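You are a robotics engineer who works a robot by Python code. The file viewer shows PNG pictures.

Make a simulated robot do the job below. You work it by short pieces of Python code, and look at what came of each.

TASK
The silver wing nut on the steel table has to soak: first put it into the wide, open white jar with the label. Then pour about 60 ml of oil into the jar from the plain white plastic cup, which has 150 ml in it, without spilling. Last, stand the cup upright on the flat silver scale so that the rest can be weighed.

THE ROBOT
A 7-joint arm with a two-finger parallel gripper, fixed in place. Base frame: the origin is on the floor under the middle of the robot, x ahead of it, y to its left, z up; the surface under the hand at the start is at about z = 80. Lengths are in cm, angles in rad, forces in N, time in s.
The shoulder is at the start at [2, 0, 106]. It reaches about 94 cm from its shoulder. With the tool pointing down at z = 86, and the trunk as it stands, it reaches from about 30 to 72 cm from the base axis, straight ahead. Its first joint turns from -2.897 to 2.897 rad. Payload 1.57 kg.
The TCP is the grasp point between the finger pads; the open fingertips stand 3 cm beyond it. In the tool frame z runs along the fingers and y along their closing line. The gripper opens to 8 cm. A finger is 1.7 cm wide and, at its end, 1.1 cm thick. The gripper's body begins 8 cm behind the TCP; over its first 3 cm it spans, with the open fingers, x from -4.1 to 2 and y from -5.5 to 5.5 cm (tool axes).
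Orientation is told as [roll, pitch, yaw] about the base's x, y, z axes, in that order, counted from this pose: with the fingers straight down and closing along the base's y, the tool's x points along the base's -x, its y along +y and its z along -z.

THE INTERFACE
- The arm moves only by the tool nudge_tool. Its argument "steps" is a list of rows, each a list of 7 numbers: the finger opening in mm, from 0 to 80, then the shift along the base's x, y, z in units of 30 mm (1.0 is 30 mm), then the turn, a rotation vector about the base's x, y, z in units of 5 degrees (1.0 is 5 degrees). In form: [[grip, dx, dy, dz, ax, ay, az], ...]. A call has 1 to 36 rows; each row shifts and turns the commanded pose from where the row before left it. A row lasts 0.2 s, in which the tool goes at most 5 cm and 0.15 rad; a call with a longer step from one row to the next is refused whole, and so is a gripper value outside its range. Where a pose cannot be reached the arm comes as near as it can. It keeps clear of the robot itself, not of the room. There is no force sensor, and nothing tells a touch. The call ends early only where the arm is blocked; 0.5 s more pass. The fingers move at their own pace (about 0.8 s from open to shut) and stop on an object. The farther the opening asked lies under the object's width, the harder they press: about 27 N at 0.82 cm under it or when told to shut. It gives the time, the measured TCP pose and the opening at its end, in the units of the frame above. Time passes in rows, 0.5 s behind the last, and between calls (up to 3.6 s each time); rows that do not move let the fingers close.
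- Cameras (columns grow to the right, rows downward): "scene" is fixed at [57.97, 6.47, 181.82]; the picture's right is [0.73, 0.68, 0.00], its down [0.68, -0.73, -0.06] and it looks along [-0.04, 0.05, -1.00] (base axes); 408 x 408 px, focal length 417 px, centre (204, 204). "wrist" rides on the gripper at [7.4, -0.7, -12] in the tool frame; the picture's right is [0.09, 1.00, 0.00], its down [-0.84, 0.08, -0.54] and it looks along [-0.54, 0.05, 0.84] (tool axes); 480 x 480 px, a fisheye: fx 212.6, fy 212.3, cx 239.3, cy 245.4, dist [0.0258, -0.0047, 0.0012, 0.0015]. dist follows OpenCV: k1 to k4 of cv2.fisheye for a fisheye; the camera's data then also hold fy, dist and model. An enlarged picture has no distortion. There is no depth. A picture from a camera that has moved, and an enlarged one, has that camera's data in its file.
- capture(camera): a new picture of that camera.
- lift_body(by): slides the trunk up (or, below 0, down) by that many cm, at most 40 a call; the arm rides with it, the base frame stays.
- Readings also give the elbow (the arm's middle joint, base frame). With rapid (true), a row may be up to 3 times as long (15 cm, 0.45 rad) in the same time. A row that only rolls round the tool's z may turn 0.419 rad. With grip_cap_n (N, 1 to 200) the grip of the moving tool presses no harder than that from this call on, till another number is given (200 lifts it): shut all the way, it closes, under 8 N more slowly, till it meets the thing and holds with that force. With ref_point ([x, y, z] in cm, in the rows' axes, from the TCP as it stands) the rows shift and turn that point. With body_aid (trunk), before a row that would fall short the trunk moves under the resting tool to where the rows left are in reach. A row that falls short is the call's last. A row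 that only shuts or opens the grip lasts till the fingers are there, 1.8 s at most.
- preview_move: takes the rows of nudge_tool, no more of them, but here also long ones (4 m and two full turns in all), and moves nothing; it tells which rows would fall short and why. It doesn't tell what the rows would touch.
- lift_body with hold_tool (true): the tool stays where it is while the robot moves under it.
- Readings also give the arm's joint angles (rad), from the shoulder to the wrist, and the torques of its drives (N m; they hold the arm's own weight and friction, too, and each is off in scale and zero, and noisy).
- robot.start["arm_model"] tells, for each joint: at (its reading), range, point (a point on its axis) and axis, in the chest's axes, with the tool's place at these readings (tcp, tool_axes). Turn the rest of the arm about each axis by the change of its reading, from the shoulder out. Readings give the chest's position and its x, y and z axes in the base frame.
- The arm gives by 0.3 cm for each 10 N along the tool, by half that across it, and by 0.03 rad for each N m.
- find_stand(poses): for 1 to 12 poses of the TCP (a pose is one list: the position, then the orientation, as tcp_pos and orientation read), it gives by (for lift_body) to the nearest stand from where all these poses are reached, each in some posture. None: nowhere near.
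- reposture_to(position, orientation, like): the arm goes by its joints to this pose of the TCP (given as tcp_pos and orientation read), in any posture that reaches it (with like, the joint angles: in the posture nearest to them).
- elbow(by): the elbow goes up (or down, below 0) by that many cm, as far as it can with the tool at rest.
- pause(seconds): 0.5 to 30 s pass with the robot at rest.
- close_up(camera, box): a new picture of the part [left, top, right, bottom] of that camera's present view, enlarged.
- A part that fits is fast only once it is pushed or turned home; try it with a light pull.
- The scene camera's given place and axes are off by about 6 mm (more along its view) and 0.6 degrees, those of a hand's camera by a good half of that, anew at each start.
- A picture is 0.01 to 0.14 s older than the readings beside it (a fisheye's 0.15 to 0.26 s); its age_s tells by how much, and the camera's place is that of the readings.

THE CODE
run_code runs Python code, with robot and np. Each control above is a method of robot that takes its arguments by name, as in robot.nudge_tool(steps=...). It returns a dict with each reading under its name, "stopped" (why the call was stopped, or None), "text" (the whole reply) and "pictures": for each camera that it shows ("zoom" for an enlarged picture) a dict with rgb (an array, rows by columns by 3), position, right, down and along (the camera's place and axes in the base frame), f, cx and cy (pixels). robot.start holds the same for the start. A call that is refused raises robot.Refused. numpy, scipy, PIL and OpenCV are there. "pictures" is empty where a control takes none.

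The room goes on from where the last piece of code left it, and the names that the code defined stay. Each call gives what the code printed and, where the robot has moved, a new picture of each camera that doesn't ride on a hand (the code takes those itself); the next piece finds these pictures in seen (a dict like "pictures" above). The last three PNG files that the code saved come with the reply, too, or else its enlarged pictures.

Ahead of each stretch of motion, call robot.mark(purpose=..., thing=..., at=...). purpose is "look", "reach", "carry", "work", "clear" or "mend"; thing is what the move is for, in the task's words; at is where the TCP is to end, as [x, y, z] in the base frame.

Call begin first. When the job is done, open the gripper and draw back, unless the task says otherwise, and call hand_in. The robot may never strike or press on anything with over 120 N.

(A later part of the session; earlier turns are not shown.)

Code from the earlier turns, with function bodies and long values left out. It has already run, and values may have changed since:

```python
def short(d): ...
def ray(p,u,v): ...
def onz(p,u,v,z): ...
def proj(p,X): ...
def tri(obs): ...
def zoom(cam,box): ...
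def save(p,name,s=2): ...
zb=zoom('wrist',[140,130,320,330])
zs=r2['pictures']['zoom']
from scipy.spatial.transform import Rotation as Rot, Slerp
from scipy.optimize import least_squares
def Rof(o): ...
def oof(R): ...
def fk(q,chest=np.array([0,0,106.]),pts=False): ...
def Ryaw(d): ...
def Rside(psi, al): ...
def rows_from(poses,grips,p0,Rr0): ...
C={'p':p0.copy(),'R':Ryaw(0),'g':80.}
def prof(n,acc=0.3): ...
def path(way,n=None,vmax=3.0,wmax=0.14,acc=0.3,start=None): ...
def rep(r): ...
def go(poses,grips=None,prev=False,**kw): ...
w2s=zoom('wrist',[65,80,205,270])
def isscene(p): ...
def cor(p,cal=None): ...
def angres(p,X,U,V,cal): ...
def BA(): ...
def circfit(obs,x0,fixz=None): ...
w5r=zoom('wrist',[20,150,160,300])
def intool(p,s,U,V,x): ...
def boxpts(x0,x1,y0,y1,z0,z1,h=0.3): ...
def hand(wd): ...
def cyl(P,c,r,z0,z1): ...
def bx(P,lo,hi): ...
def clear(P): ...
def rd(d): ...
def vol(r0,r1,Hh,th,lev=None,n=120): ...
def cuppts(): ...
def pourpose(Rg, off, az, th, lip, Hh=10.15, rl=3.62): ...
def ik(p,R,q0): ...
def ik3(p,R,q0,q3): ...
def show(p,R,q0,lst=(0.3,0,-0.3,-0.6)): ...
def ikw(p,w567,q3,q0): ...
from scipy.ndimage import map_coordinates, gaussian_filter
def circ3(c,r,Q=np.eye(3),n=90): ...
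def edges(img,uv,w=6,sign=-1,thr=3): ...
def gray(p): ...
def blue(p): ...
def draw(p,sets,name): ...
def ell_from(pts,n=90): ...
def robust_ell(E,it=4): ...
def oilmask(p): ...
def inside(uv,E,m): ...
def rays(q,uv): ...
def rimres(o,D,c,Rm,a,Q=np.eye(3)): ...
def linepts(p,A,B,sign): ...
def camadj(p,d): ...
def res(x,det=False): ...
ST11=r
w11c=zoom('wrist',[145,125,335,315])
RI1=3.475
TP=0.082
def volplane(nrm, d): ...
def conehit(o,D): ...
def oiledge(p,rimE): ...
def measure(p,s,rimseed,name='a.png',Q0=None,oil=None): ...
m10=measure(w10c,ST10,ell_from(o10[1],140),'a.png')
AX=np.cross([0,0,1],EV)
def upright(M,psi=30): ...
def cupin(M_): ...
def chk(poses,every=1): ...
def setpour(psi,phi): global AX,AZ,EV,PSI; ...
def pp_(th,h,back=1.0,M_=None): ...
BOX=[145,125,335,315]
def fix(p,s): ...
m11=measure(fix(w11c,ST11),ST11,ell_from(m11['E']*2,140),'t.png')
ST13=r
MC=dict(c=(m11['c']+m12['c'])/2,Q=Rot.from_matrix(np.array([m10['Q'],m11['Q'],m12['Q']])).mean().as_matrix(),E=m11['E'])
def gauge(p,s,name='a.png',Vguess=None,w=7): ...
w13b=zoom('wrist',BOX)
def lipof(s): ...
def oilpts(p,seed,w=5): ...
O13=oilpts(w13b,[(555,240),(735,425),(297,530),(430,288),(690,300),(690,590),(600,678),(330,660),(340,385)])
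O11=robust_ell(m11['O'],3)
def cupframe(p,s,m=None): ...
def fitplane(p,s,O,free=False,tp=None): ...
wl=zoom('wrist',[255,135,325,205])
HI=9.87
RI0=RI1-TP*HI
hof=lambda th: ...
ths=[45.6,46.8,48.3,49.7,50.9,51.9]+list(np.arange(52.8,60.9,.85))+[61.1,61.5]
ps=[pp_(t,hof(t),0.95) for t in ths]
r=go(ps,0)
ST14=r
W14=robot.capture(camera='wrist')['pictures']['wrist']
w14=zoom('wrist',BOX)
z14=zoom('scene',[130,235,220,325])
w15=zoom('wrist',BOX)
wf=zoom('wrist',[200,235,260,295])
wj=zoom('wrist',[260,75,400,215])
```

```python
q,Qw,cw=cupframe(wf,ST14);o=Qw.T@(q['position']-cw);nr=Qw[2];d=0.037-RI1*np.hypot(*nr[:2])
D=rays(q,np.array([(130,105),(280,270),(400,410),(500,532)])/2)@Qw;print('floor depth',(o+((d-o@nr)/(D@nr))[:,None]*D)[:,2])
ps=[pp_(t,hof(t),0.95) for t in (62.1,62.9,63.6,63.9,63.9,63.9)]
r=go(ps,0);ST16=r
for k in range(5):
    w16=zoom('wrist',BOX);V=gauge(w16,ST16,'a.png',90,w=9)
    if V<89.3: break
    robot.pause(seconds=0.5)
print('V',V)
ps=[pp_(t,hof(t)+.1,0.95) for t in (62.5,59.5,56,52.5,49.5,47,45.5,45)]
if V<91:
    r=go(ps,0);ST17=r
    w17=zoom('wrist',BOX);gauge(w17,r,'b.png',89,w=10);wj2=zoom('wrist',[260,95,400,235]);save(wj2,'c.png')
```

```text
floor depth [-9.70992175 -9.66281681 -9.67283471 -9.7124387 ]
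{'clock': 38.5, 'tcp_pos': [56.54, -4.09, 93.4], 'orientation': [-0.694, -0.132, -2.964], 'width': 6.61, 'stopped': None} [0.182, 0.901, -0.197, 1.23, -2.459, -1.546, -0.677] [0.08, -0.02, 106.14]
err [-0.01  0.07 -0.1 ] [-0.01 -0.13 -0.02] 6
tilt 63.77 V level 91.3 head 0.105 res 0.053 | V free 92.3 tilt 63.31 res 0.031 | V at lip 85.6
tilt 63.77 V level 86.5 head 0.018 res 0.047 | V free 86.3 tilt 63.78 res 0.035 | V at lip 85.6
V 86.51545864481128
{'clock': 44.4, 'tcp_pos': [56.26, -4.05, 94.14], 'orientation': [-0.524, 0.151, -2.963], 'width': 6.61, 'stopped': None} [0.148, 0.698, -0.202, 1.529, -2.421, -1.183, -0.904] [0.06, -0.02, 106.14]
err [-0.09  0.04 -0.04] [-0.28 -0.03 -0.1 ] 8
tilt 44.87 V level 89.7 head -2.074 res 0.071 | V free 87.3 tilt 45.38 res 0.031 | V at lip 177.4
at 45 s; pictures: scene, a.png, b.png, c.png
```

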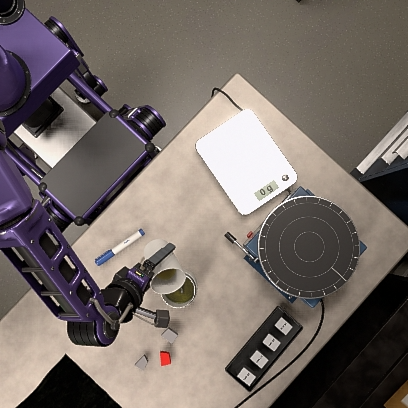

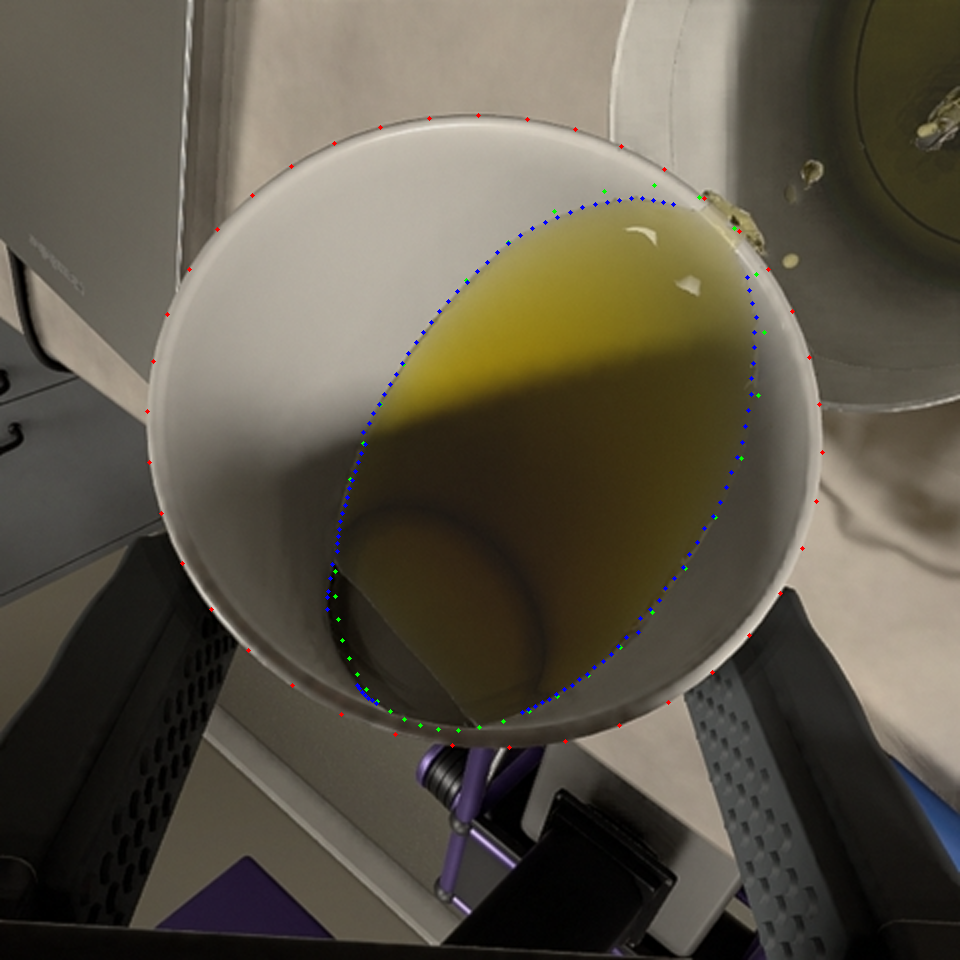

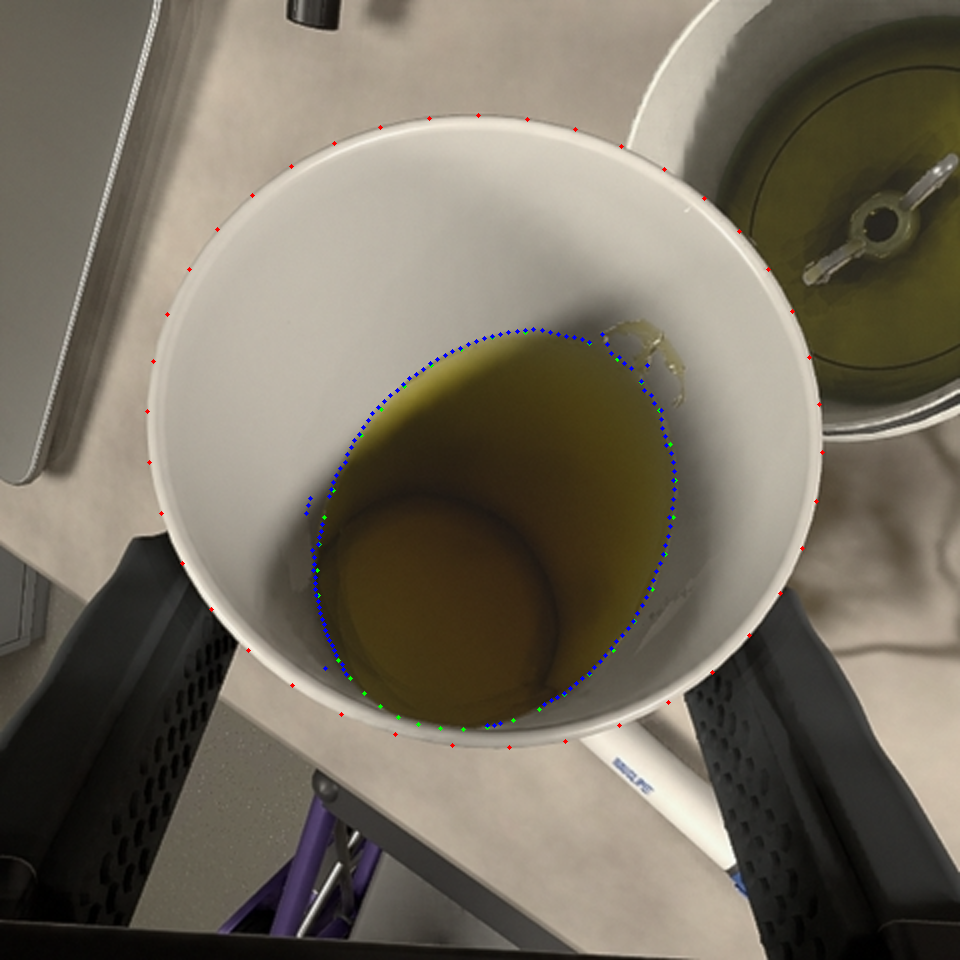

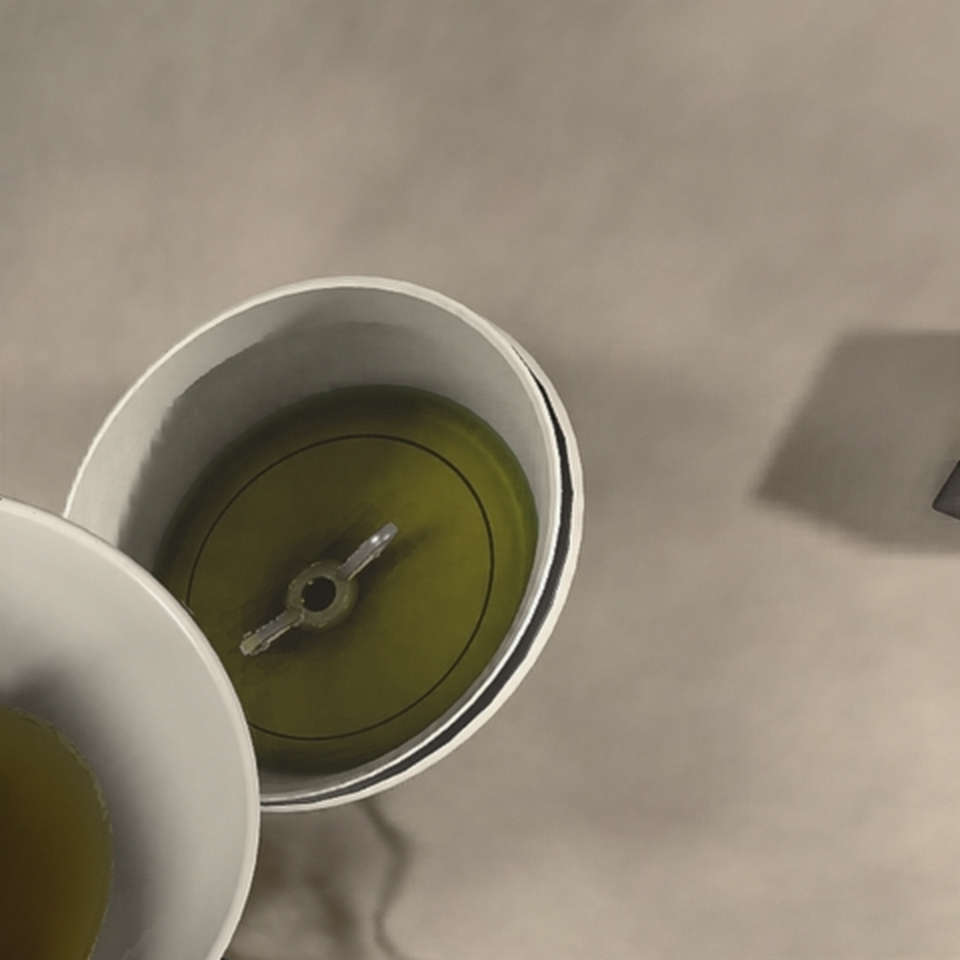

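```python
cs=[onz(cor(zs),U/2,V/2,82.3) for U,V in((365,103),(638,485),(348,681),(84,305))];SC=np.mean(cs,0);print(np.round(cs,1),SC)
BASE=MC['c']-10.03*MC['Q'][:,2]
def placed(xy,z,psi):
    R=upright(MC,psi);return np.r_[xy,z]-R@BASE,R
tgt=SC[:2]+[-0.8,0.15]
p30,R30=pp_(28,8.0,2.4)
way=[(p30+[0,.6,0],R30),(np.array([54.5,3.0,96.0]),Rot.from_rotvec(AX*np.radians(8)).as_matrix()@upright(MC,31)),placed((54.2,13,),89.0,40),placed(tgt+[0,-1.5],85.6,49),placed(tgt,84.0,50)]
ps=path(way,vmax=2.4,wmax=0.1,acc=0.25);chk(ps,2);print(go(ps+[placed(tgt,82,50),(placed(tgt,82,50)[0]-Rside(50,45)[:,2]*13,Rside(50,45))],prev=True))
q=np.array(ST17['joint angles'])
for i,(pp,RR) in enumerate(ps):
    q=ik(pp,RR,q)
    if i%3==0: print(np.round(q,2))
```

```text
[[45.9 36.5 82.3]
 [66.4 32.1 82.3]
 [62.9 16.9 82.3]
 [43.  21.2 82.3]] [54.54217678 26.66138996 82.3       ]
0 [56.3 -4.1 94.2] tilt 44.1 hand jar 1.2 cup jar 2.1
2 [55.9 -3.8 94.7] tilt 37.3 hand jar 1.5 cup jar 2.7
4 [55.3 -2.9 95.3] tilt 26.4 hand jar 2.5 cup jar 3.4
6 [54.8  0.3 95.9] tilt 15.1 hand jar 3.9 cup jar 5.0
8 [54.3  4.6 95.9] tilt 6.5 hand jar 6.5 cup jar 7.6
10 [53.9  9.5 95.1] tilt 2.3 hand lever 8.8 cup lever 6.9
12 [53.6 14.5 94. ] tilt 0.0 hand lever 7.7 cup lever 7.1
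14 [53.4 19.5 93. ] tilt 0.0 hand body 7.9 cup table 7.5
16 [53.3 23.8 91.5] tilt 0.0 hand body 7.2 cup table 6.0
18 [53.4 25.9 89.8] tilt 0.0 hand body 6.6 cup table 4.3
19 [53.4 26.1 89.5] tilt 0.0 hand body 6.5 cup table 4.0
every row is in reach
[ 0.15  0.69 -0.2   1.54 -2.42 -1.17 -0.91]
[ 0.14  0.55 -0.17  1.74 -2.34 -0.93 -1.09]
[ 0.17  0.41 -0.04  1.99 -2.08 -0.61 -1.49]
[ 0.17  0.38  0.12  2.13 -1.67 -0.44 -1.99]
[ 0.05  0.42  0.17  2.15 -1.32 -0.38 -2.36]
[-0.08  0.5   0.2   2.09 -1.19 -0.34 -2.46]
[-0.17  0.59  0.18  2.04 -1.08 -0.34 -2.56]
at 45 s; pictures: scene
```

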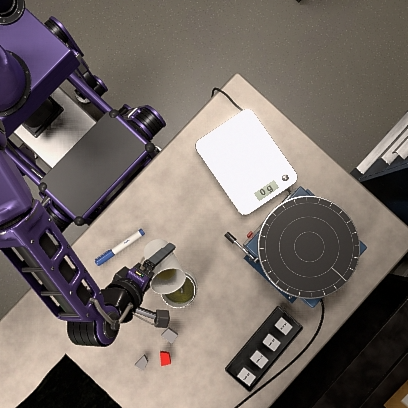

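```python
robot.mark(purpose='carry',thing='white plastic cup to the silver scale',at=[float(v) for v in placed(tgt,82.3,50)[0]])
r=go(ps,0);ST18=r
W18=robot.capture(camera='wrist')['pictures']['wrist'];save(W18,'a.png')
w18=zoom('wrist',BOX);gauge(w18,r,'b.png',93,w=7)
w18d=zoom('wrist',[280,100,440,260]);save(w18d,'c.png')
```

```text
{'clock': 49.4, 'tcp_pos': [53.38, 26.26, 89.57], 'orientation': [0.0, 0.79, -2.271], 'width': 6.61, 'stopped': None} [-0.133, 0.6, 0.23, 2.039, -1.044, -0.325, -2.615] [0.07, -0.01, 106.08]
err [0.02 0.16 0.11] [ 0.06  0.06 -0.12] 20
tilt 0.09 V level 99.3 head -5.927 res 0.098 | V free 95.9 tilt 3.74 res 0.034 | V at lip 294.0
at 49 s; pictures: scene, a.png, b.png, c.png
```

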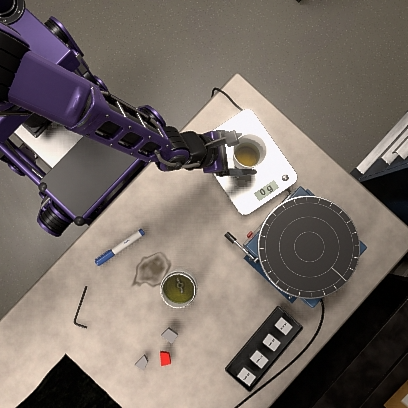

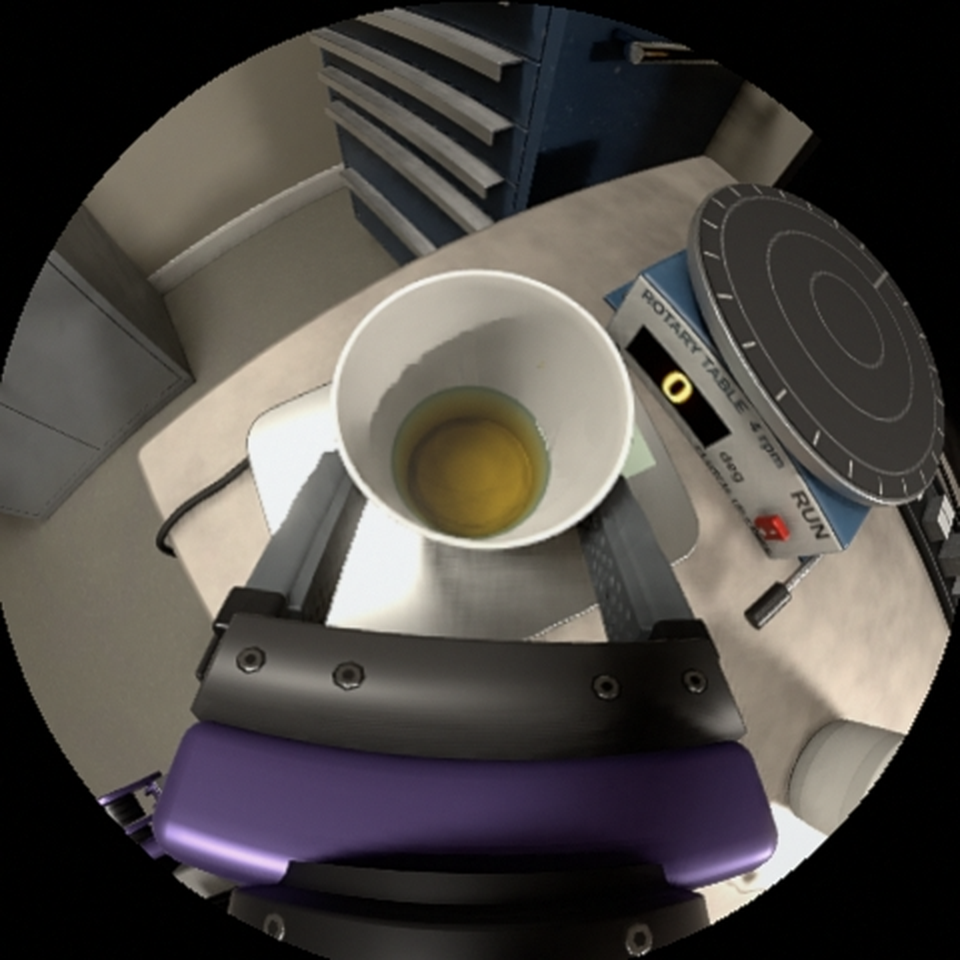

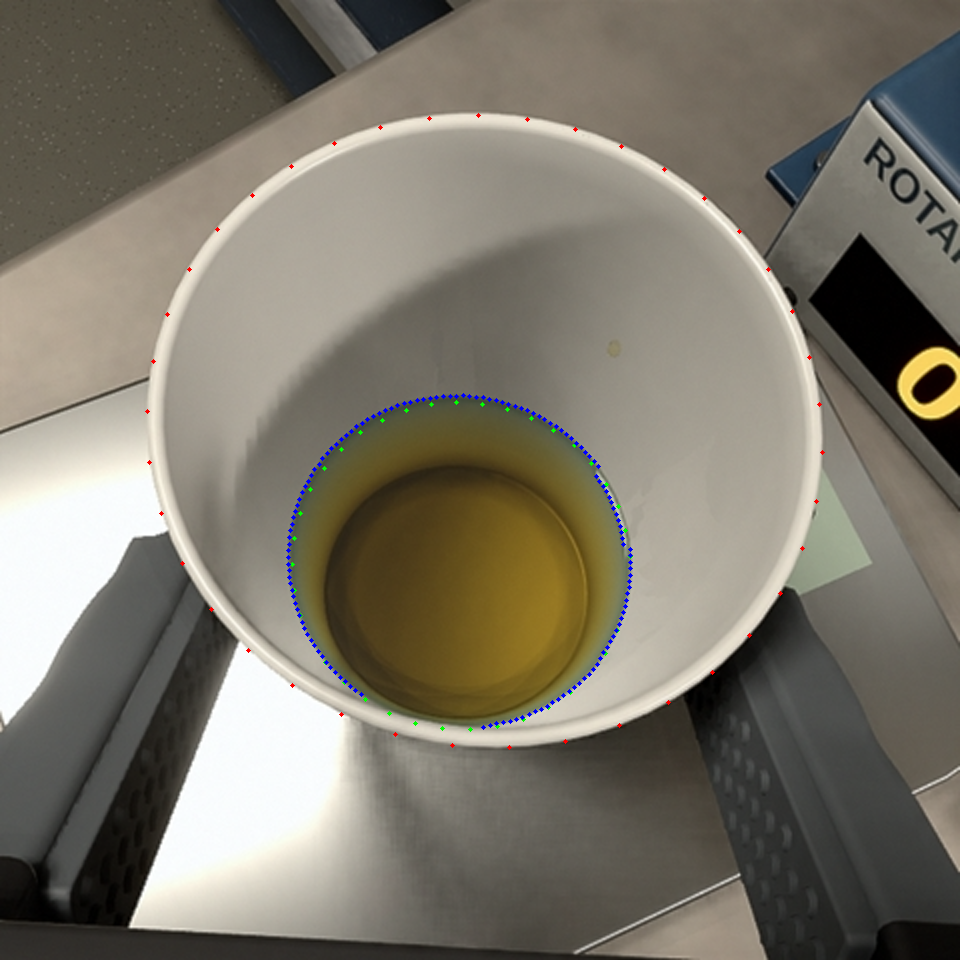

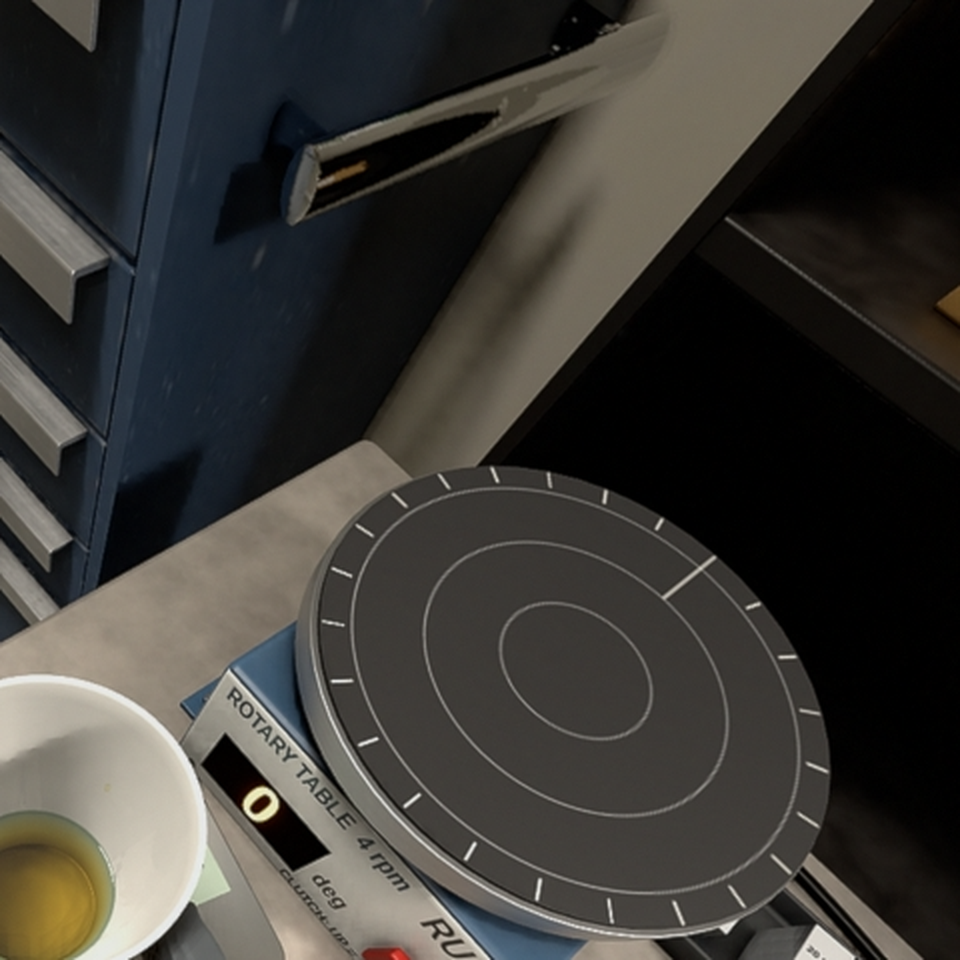

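```python
w19=zoom('wrist',BOX);gauge(w19,ST18,'t.png',96,w=5);m19=measure(fix(w19,ST18),ST18,ell_from(MC['E']*2,140),'a.png')
m11b=measure(fix(w11c,ST11),ST11,ell_from(MC['E']*2,140),'t.png')
print(tri([(cor(fix(w18,ST18)),872/2,564/2),(cor(zs),430/2,606/2),(cor(w2s),589/2,775/2),(cor(w5r),634/2,651/2),(cor(zb),418/2,552/2)]))
print('cup base now',np.array(ST18['tcp_pos'])+Rof(ST18['orientation'])@BASE,'at grasp',np.array(ST11['tcp_pos'])+Rof(ST11['orientation'])@BASE)
zz=zoom('scene',[135,245,225,335]);save(zz,'b.png')
```

```text
tilt 0.09 V level 99.3 head -5.928 res 0.094 | V free 95.9 tilt 3.73 res 0.033 | V at lip 294.0
rim in tool [ 3.81 -0.15 -2.64] tilt in hand [0.29 0.22] axis [ 0.002 -0.007  1.   ] tilt 0.42 V 97.2 res [0.002 0.055] head over lip -5.97 rim world [53.79 26.97 94.14]
rim in tool [ 3.8  -0.16 -2.65] tilt in hand [-0.21  0.16] axis [0.    0.005 1.   ] tilt 0.31 V 155.1 res [0.003 0.03 ] head over lip -4.01 rim world [76.62  4.83 90.15]
(array([63.25974176, 21.89840386, 82.28683185]), [np.float64(0.19434964337515243), np.float64(0.07733156141187522), np.float64(0.013319380030873497), np.float64(0.12055893562207363), np.float64(0.19735748170704304)])
cup base now [53.76164724 26.97699031 84.10576579] at grasp [76.60670617  4.80241233 80.12295214]
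at 49 s; pictures: a.png, t.png, b.png
```

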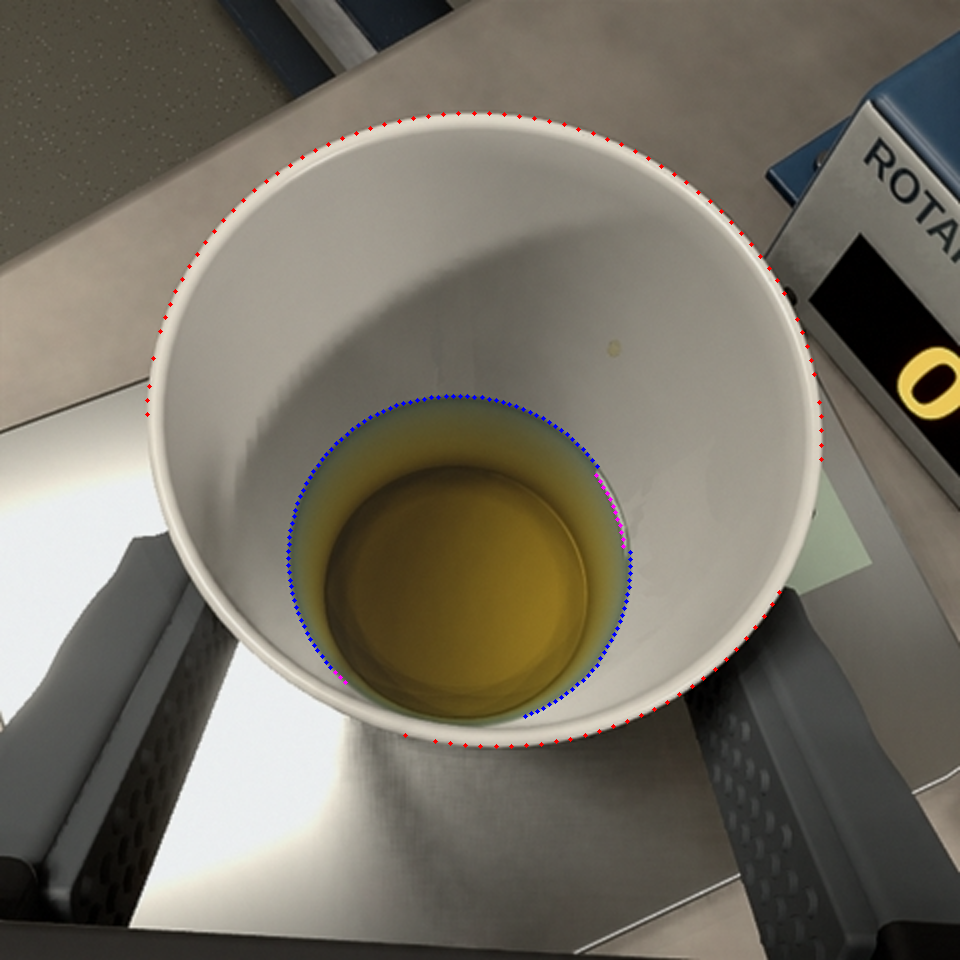

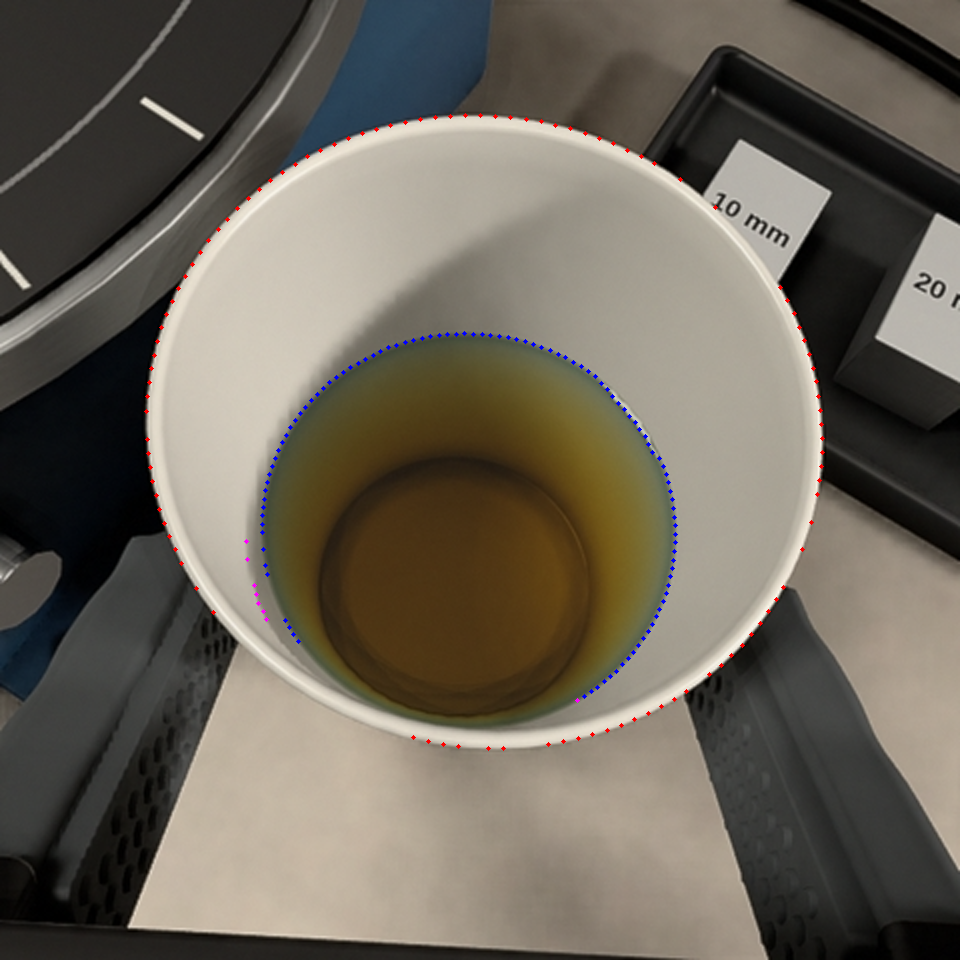

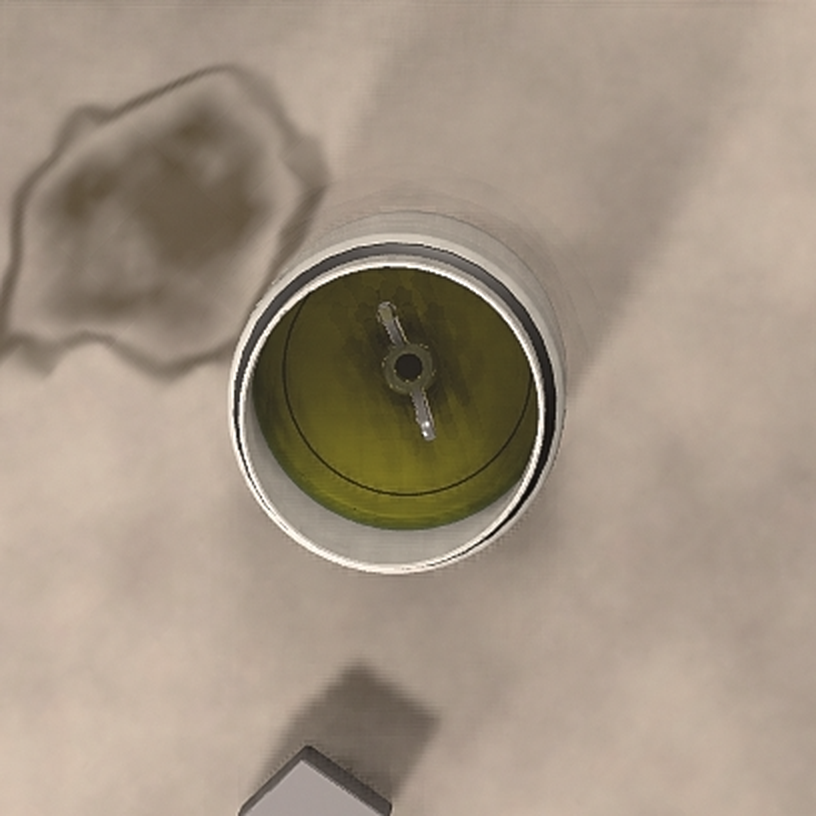

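```python
ps=[placed(tgt,z,50) for z in (83.7,83.1,82.6,82.35,82.25)]
r=go(ps,0);ST20=r
zd=zoom('scene',[205,115,305,215]);save(zd,'a.png')
```

```text
{'clock': 50.7, 'tcp_pos': [53.46, 26.02, 87.57], 'orientation': [0.0, 0.792, -2.271], 'width': 6.61, 'stopped': None} [-0.171, 0.641, 0.182, 2.037, -0.974, -0.367, -2.684] [0.07, -0.02, 106.08]
err [ 0.1  -0.08 -0.14] [ 0.15 -0.01 -0.12] 5
at 51 s; pictures: scene, a.png
```

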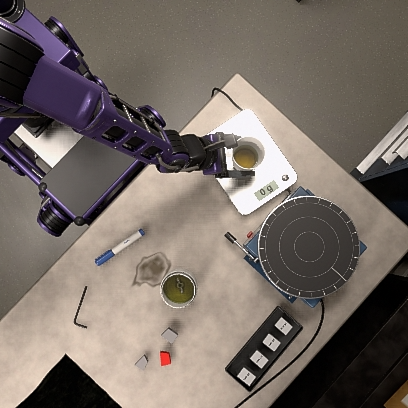

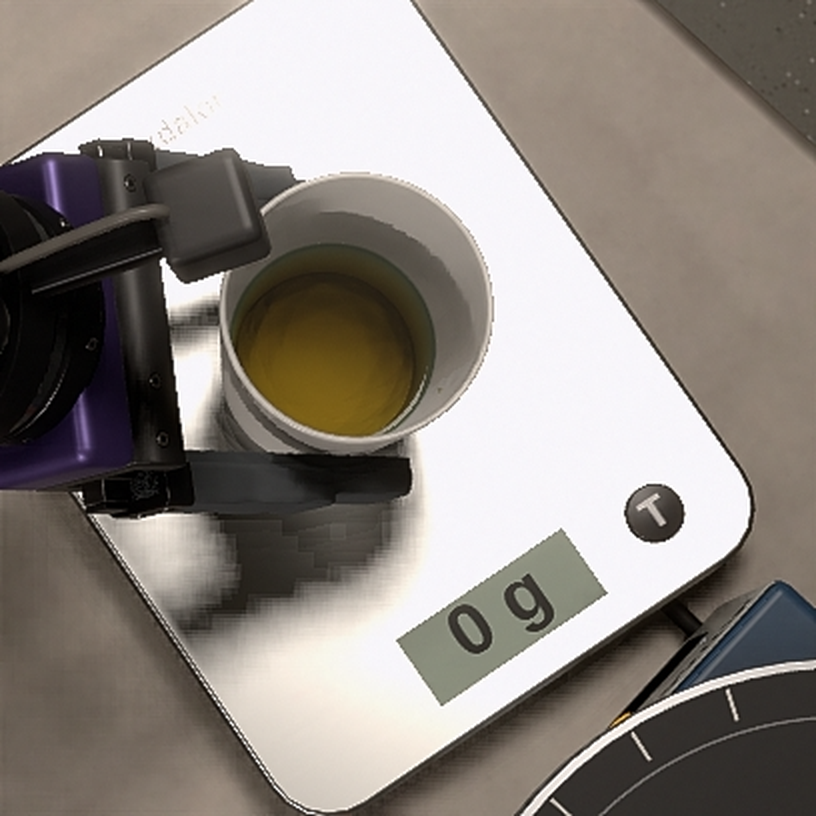

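```python
zd=zoom('scene',[245,170,295,220]);save(zd,'a.png',1)
print(ST18['joint torques'],ST20['joint torques'])
w20=zoom('wrist',BOX);save(w20,'b.png')
```

```text
[0.24, -20.54, 1.01, -6.27, 0.13, -1.11, 0.05] [0.19, -21.47, 0.9, -5.61, 0.12, -1.32, -0.02]
at 51 s; pictures: a.png, b.png
```

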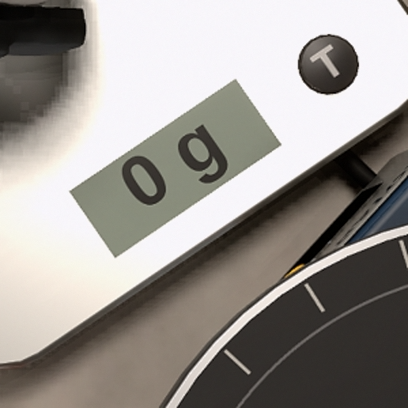

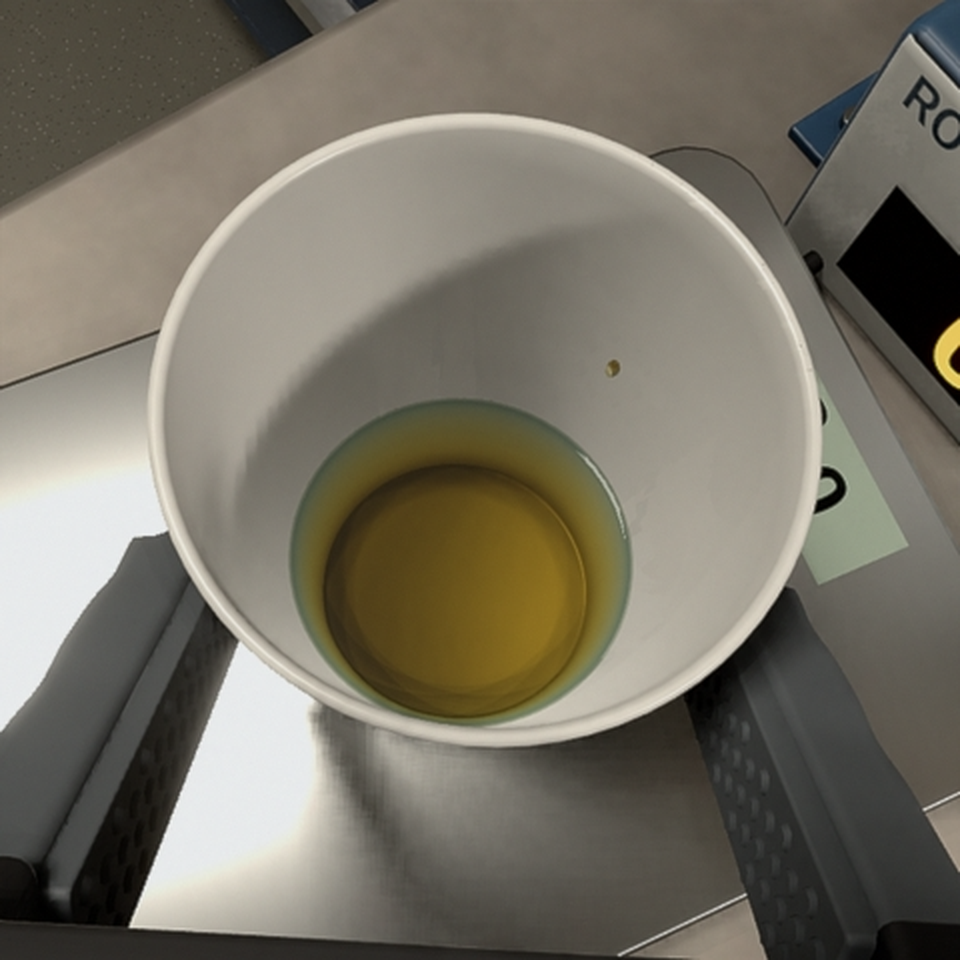

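```python
ps=[placed(tgt,z,50) for z in (82.08,81.95)]
r=go(ps,0);ST21=r;print(r['joint torques'])
zd=zoom('scene',[245,170,295,220]);save(zd,'a.png',1)
```

```text
{'clock': 51.4, 'tcp_pos': [53.37, 26.0, 87.41], 'orientation': [0.0, 0.792, -2.272], 'width': 6.61, 'stopped': None} [-0.176, 0.644, 0.176, 2.037, -0.965, -0.372, -2.691] [0.07, -0.02, 106.08]
err [ 0.01 -0.1  -0.  ] [ 0.15 -0.01 -0.18] 2
[-0.13, -19.89, 0.62, -5.25, 0.15, -1.11, -0.01]
at 51 s; pictures: scene, a.png
```

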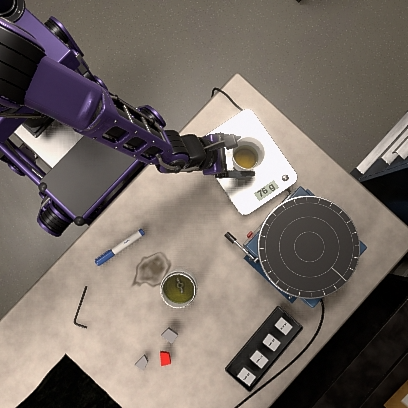

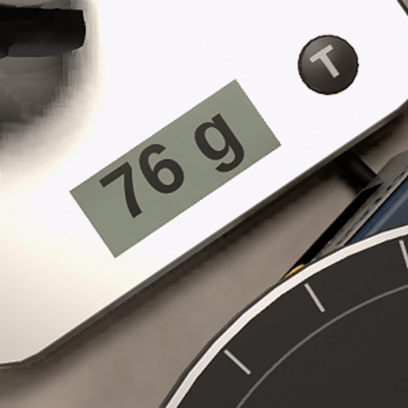

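```python
zt_=C['R'][:,2];END=C['p']-zt_*13+[0,0,2.5]
robot.mark(purpose='clear',thing='white plastic cup',at=[float(v) for v in END])
ps=path([(C['p']-zt_*6,C['R']),(END,C['R'])],vmax=2.4);print(go(ps,80,prev=True))
r=go([(C['p'],C['R'])],80)
if r['width']>7.8:
    r=go(ps,80);ST22=r
W22=robot.capture(camera='wrist')['pictures']['wrist'];save(W22,'b.png')
zd=zoom('scene',[190,105,310,225]);save(zd,'a.png');ze=zoom('scene',[120,210,300,390]);save(ze,'c.png')
```

```text
every row is in reach
{'clock': 51.9, 'tcp_pos': [53.45, 26.01, 87.38], 'orientation': [-0.001, 0.792, -2.273], 'width': 8.0, 'stopped': None} [-0.178, 0.646, 0.173, 2.037, -0.96, -0.374, -2.695] [0.07, -0.02, 106.08]
err [ 0.09 -0.09 -0.03] [ 0.18  0.02 -0.19] 1
{'clock': 53.8, 'tcp_pos': [47.27, 18.96, 98.96], 'orientation': [0.001, 0.79, -2.271], 'width': 8.0, 'stopped': None} [0.096, 0.232, 0.311, 2.262, -1.583, -0.398, -2.107] [0.08, -0.02, 106.08]
err [-0.14 -0.08 -0.11] [ 0.04  0.03 -0.16] 7
at 54 s; pictures: scene, b.png, a.png, c.png
```

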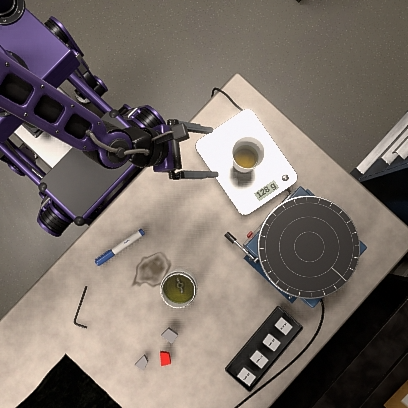

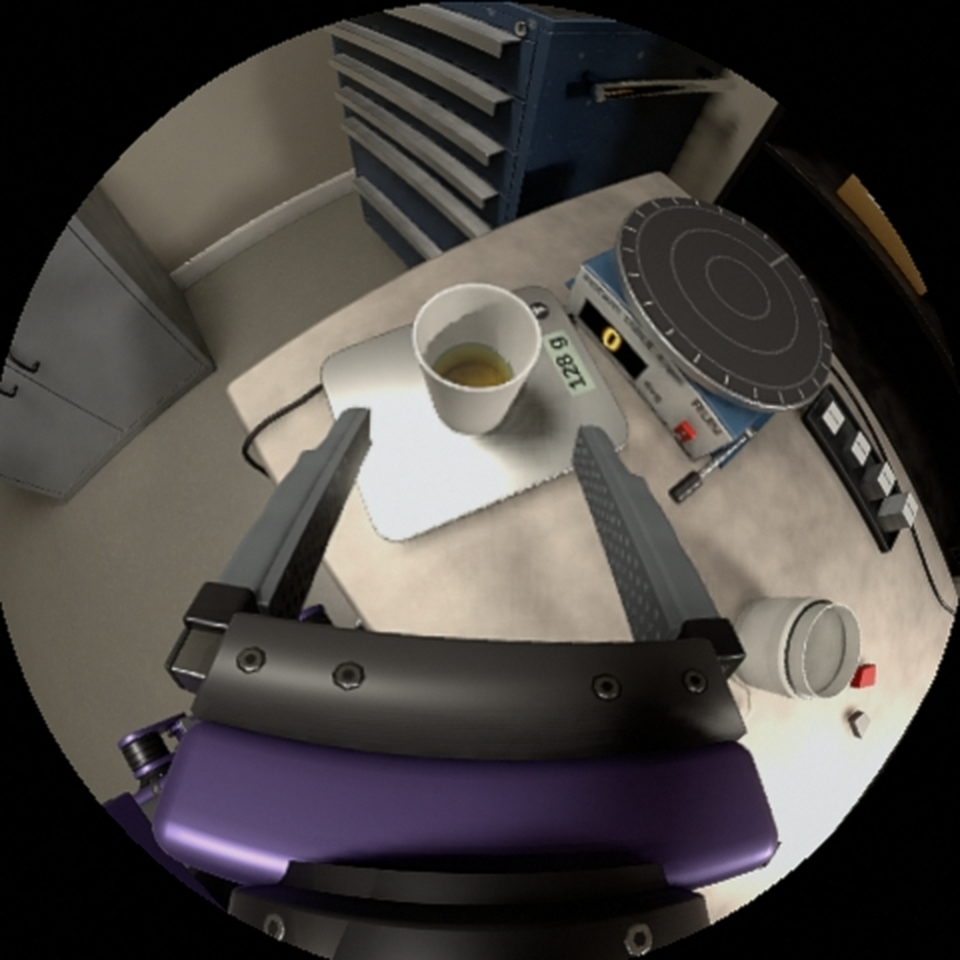

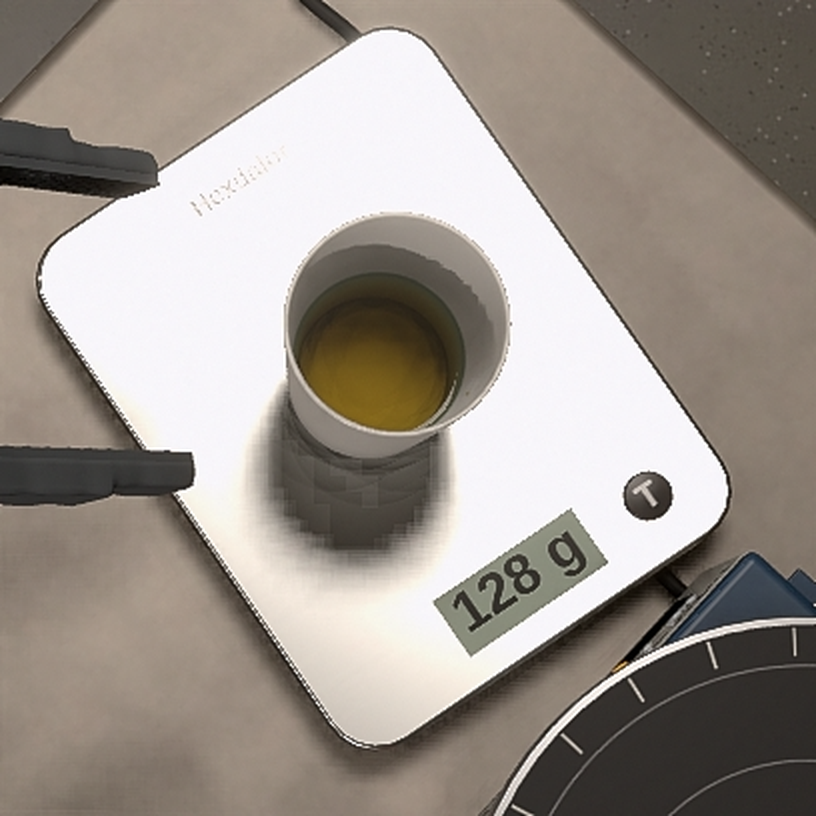

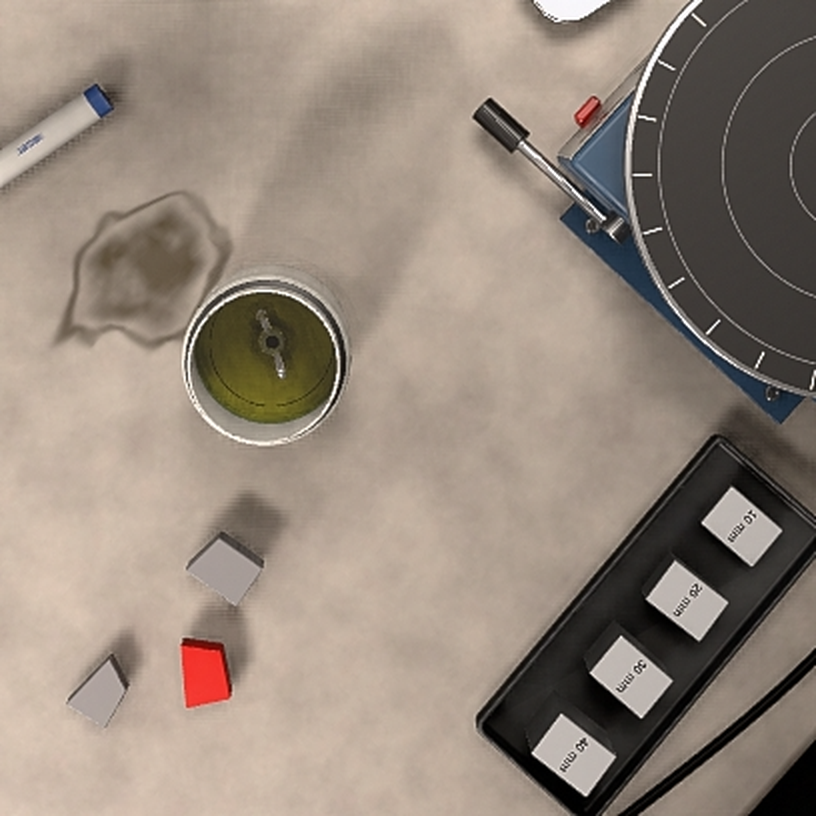

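Request:
hand_in()

```text
Handed in.
```

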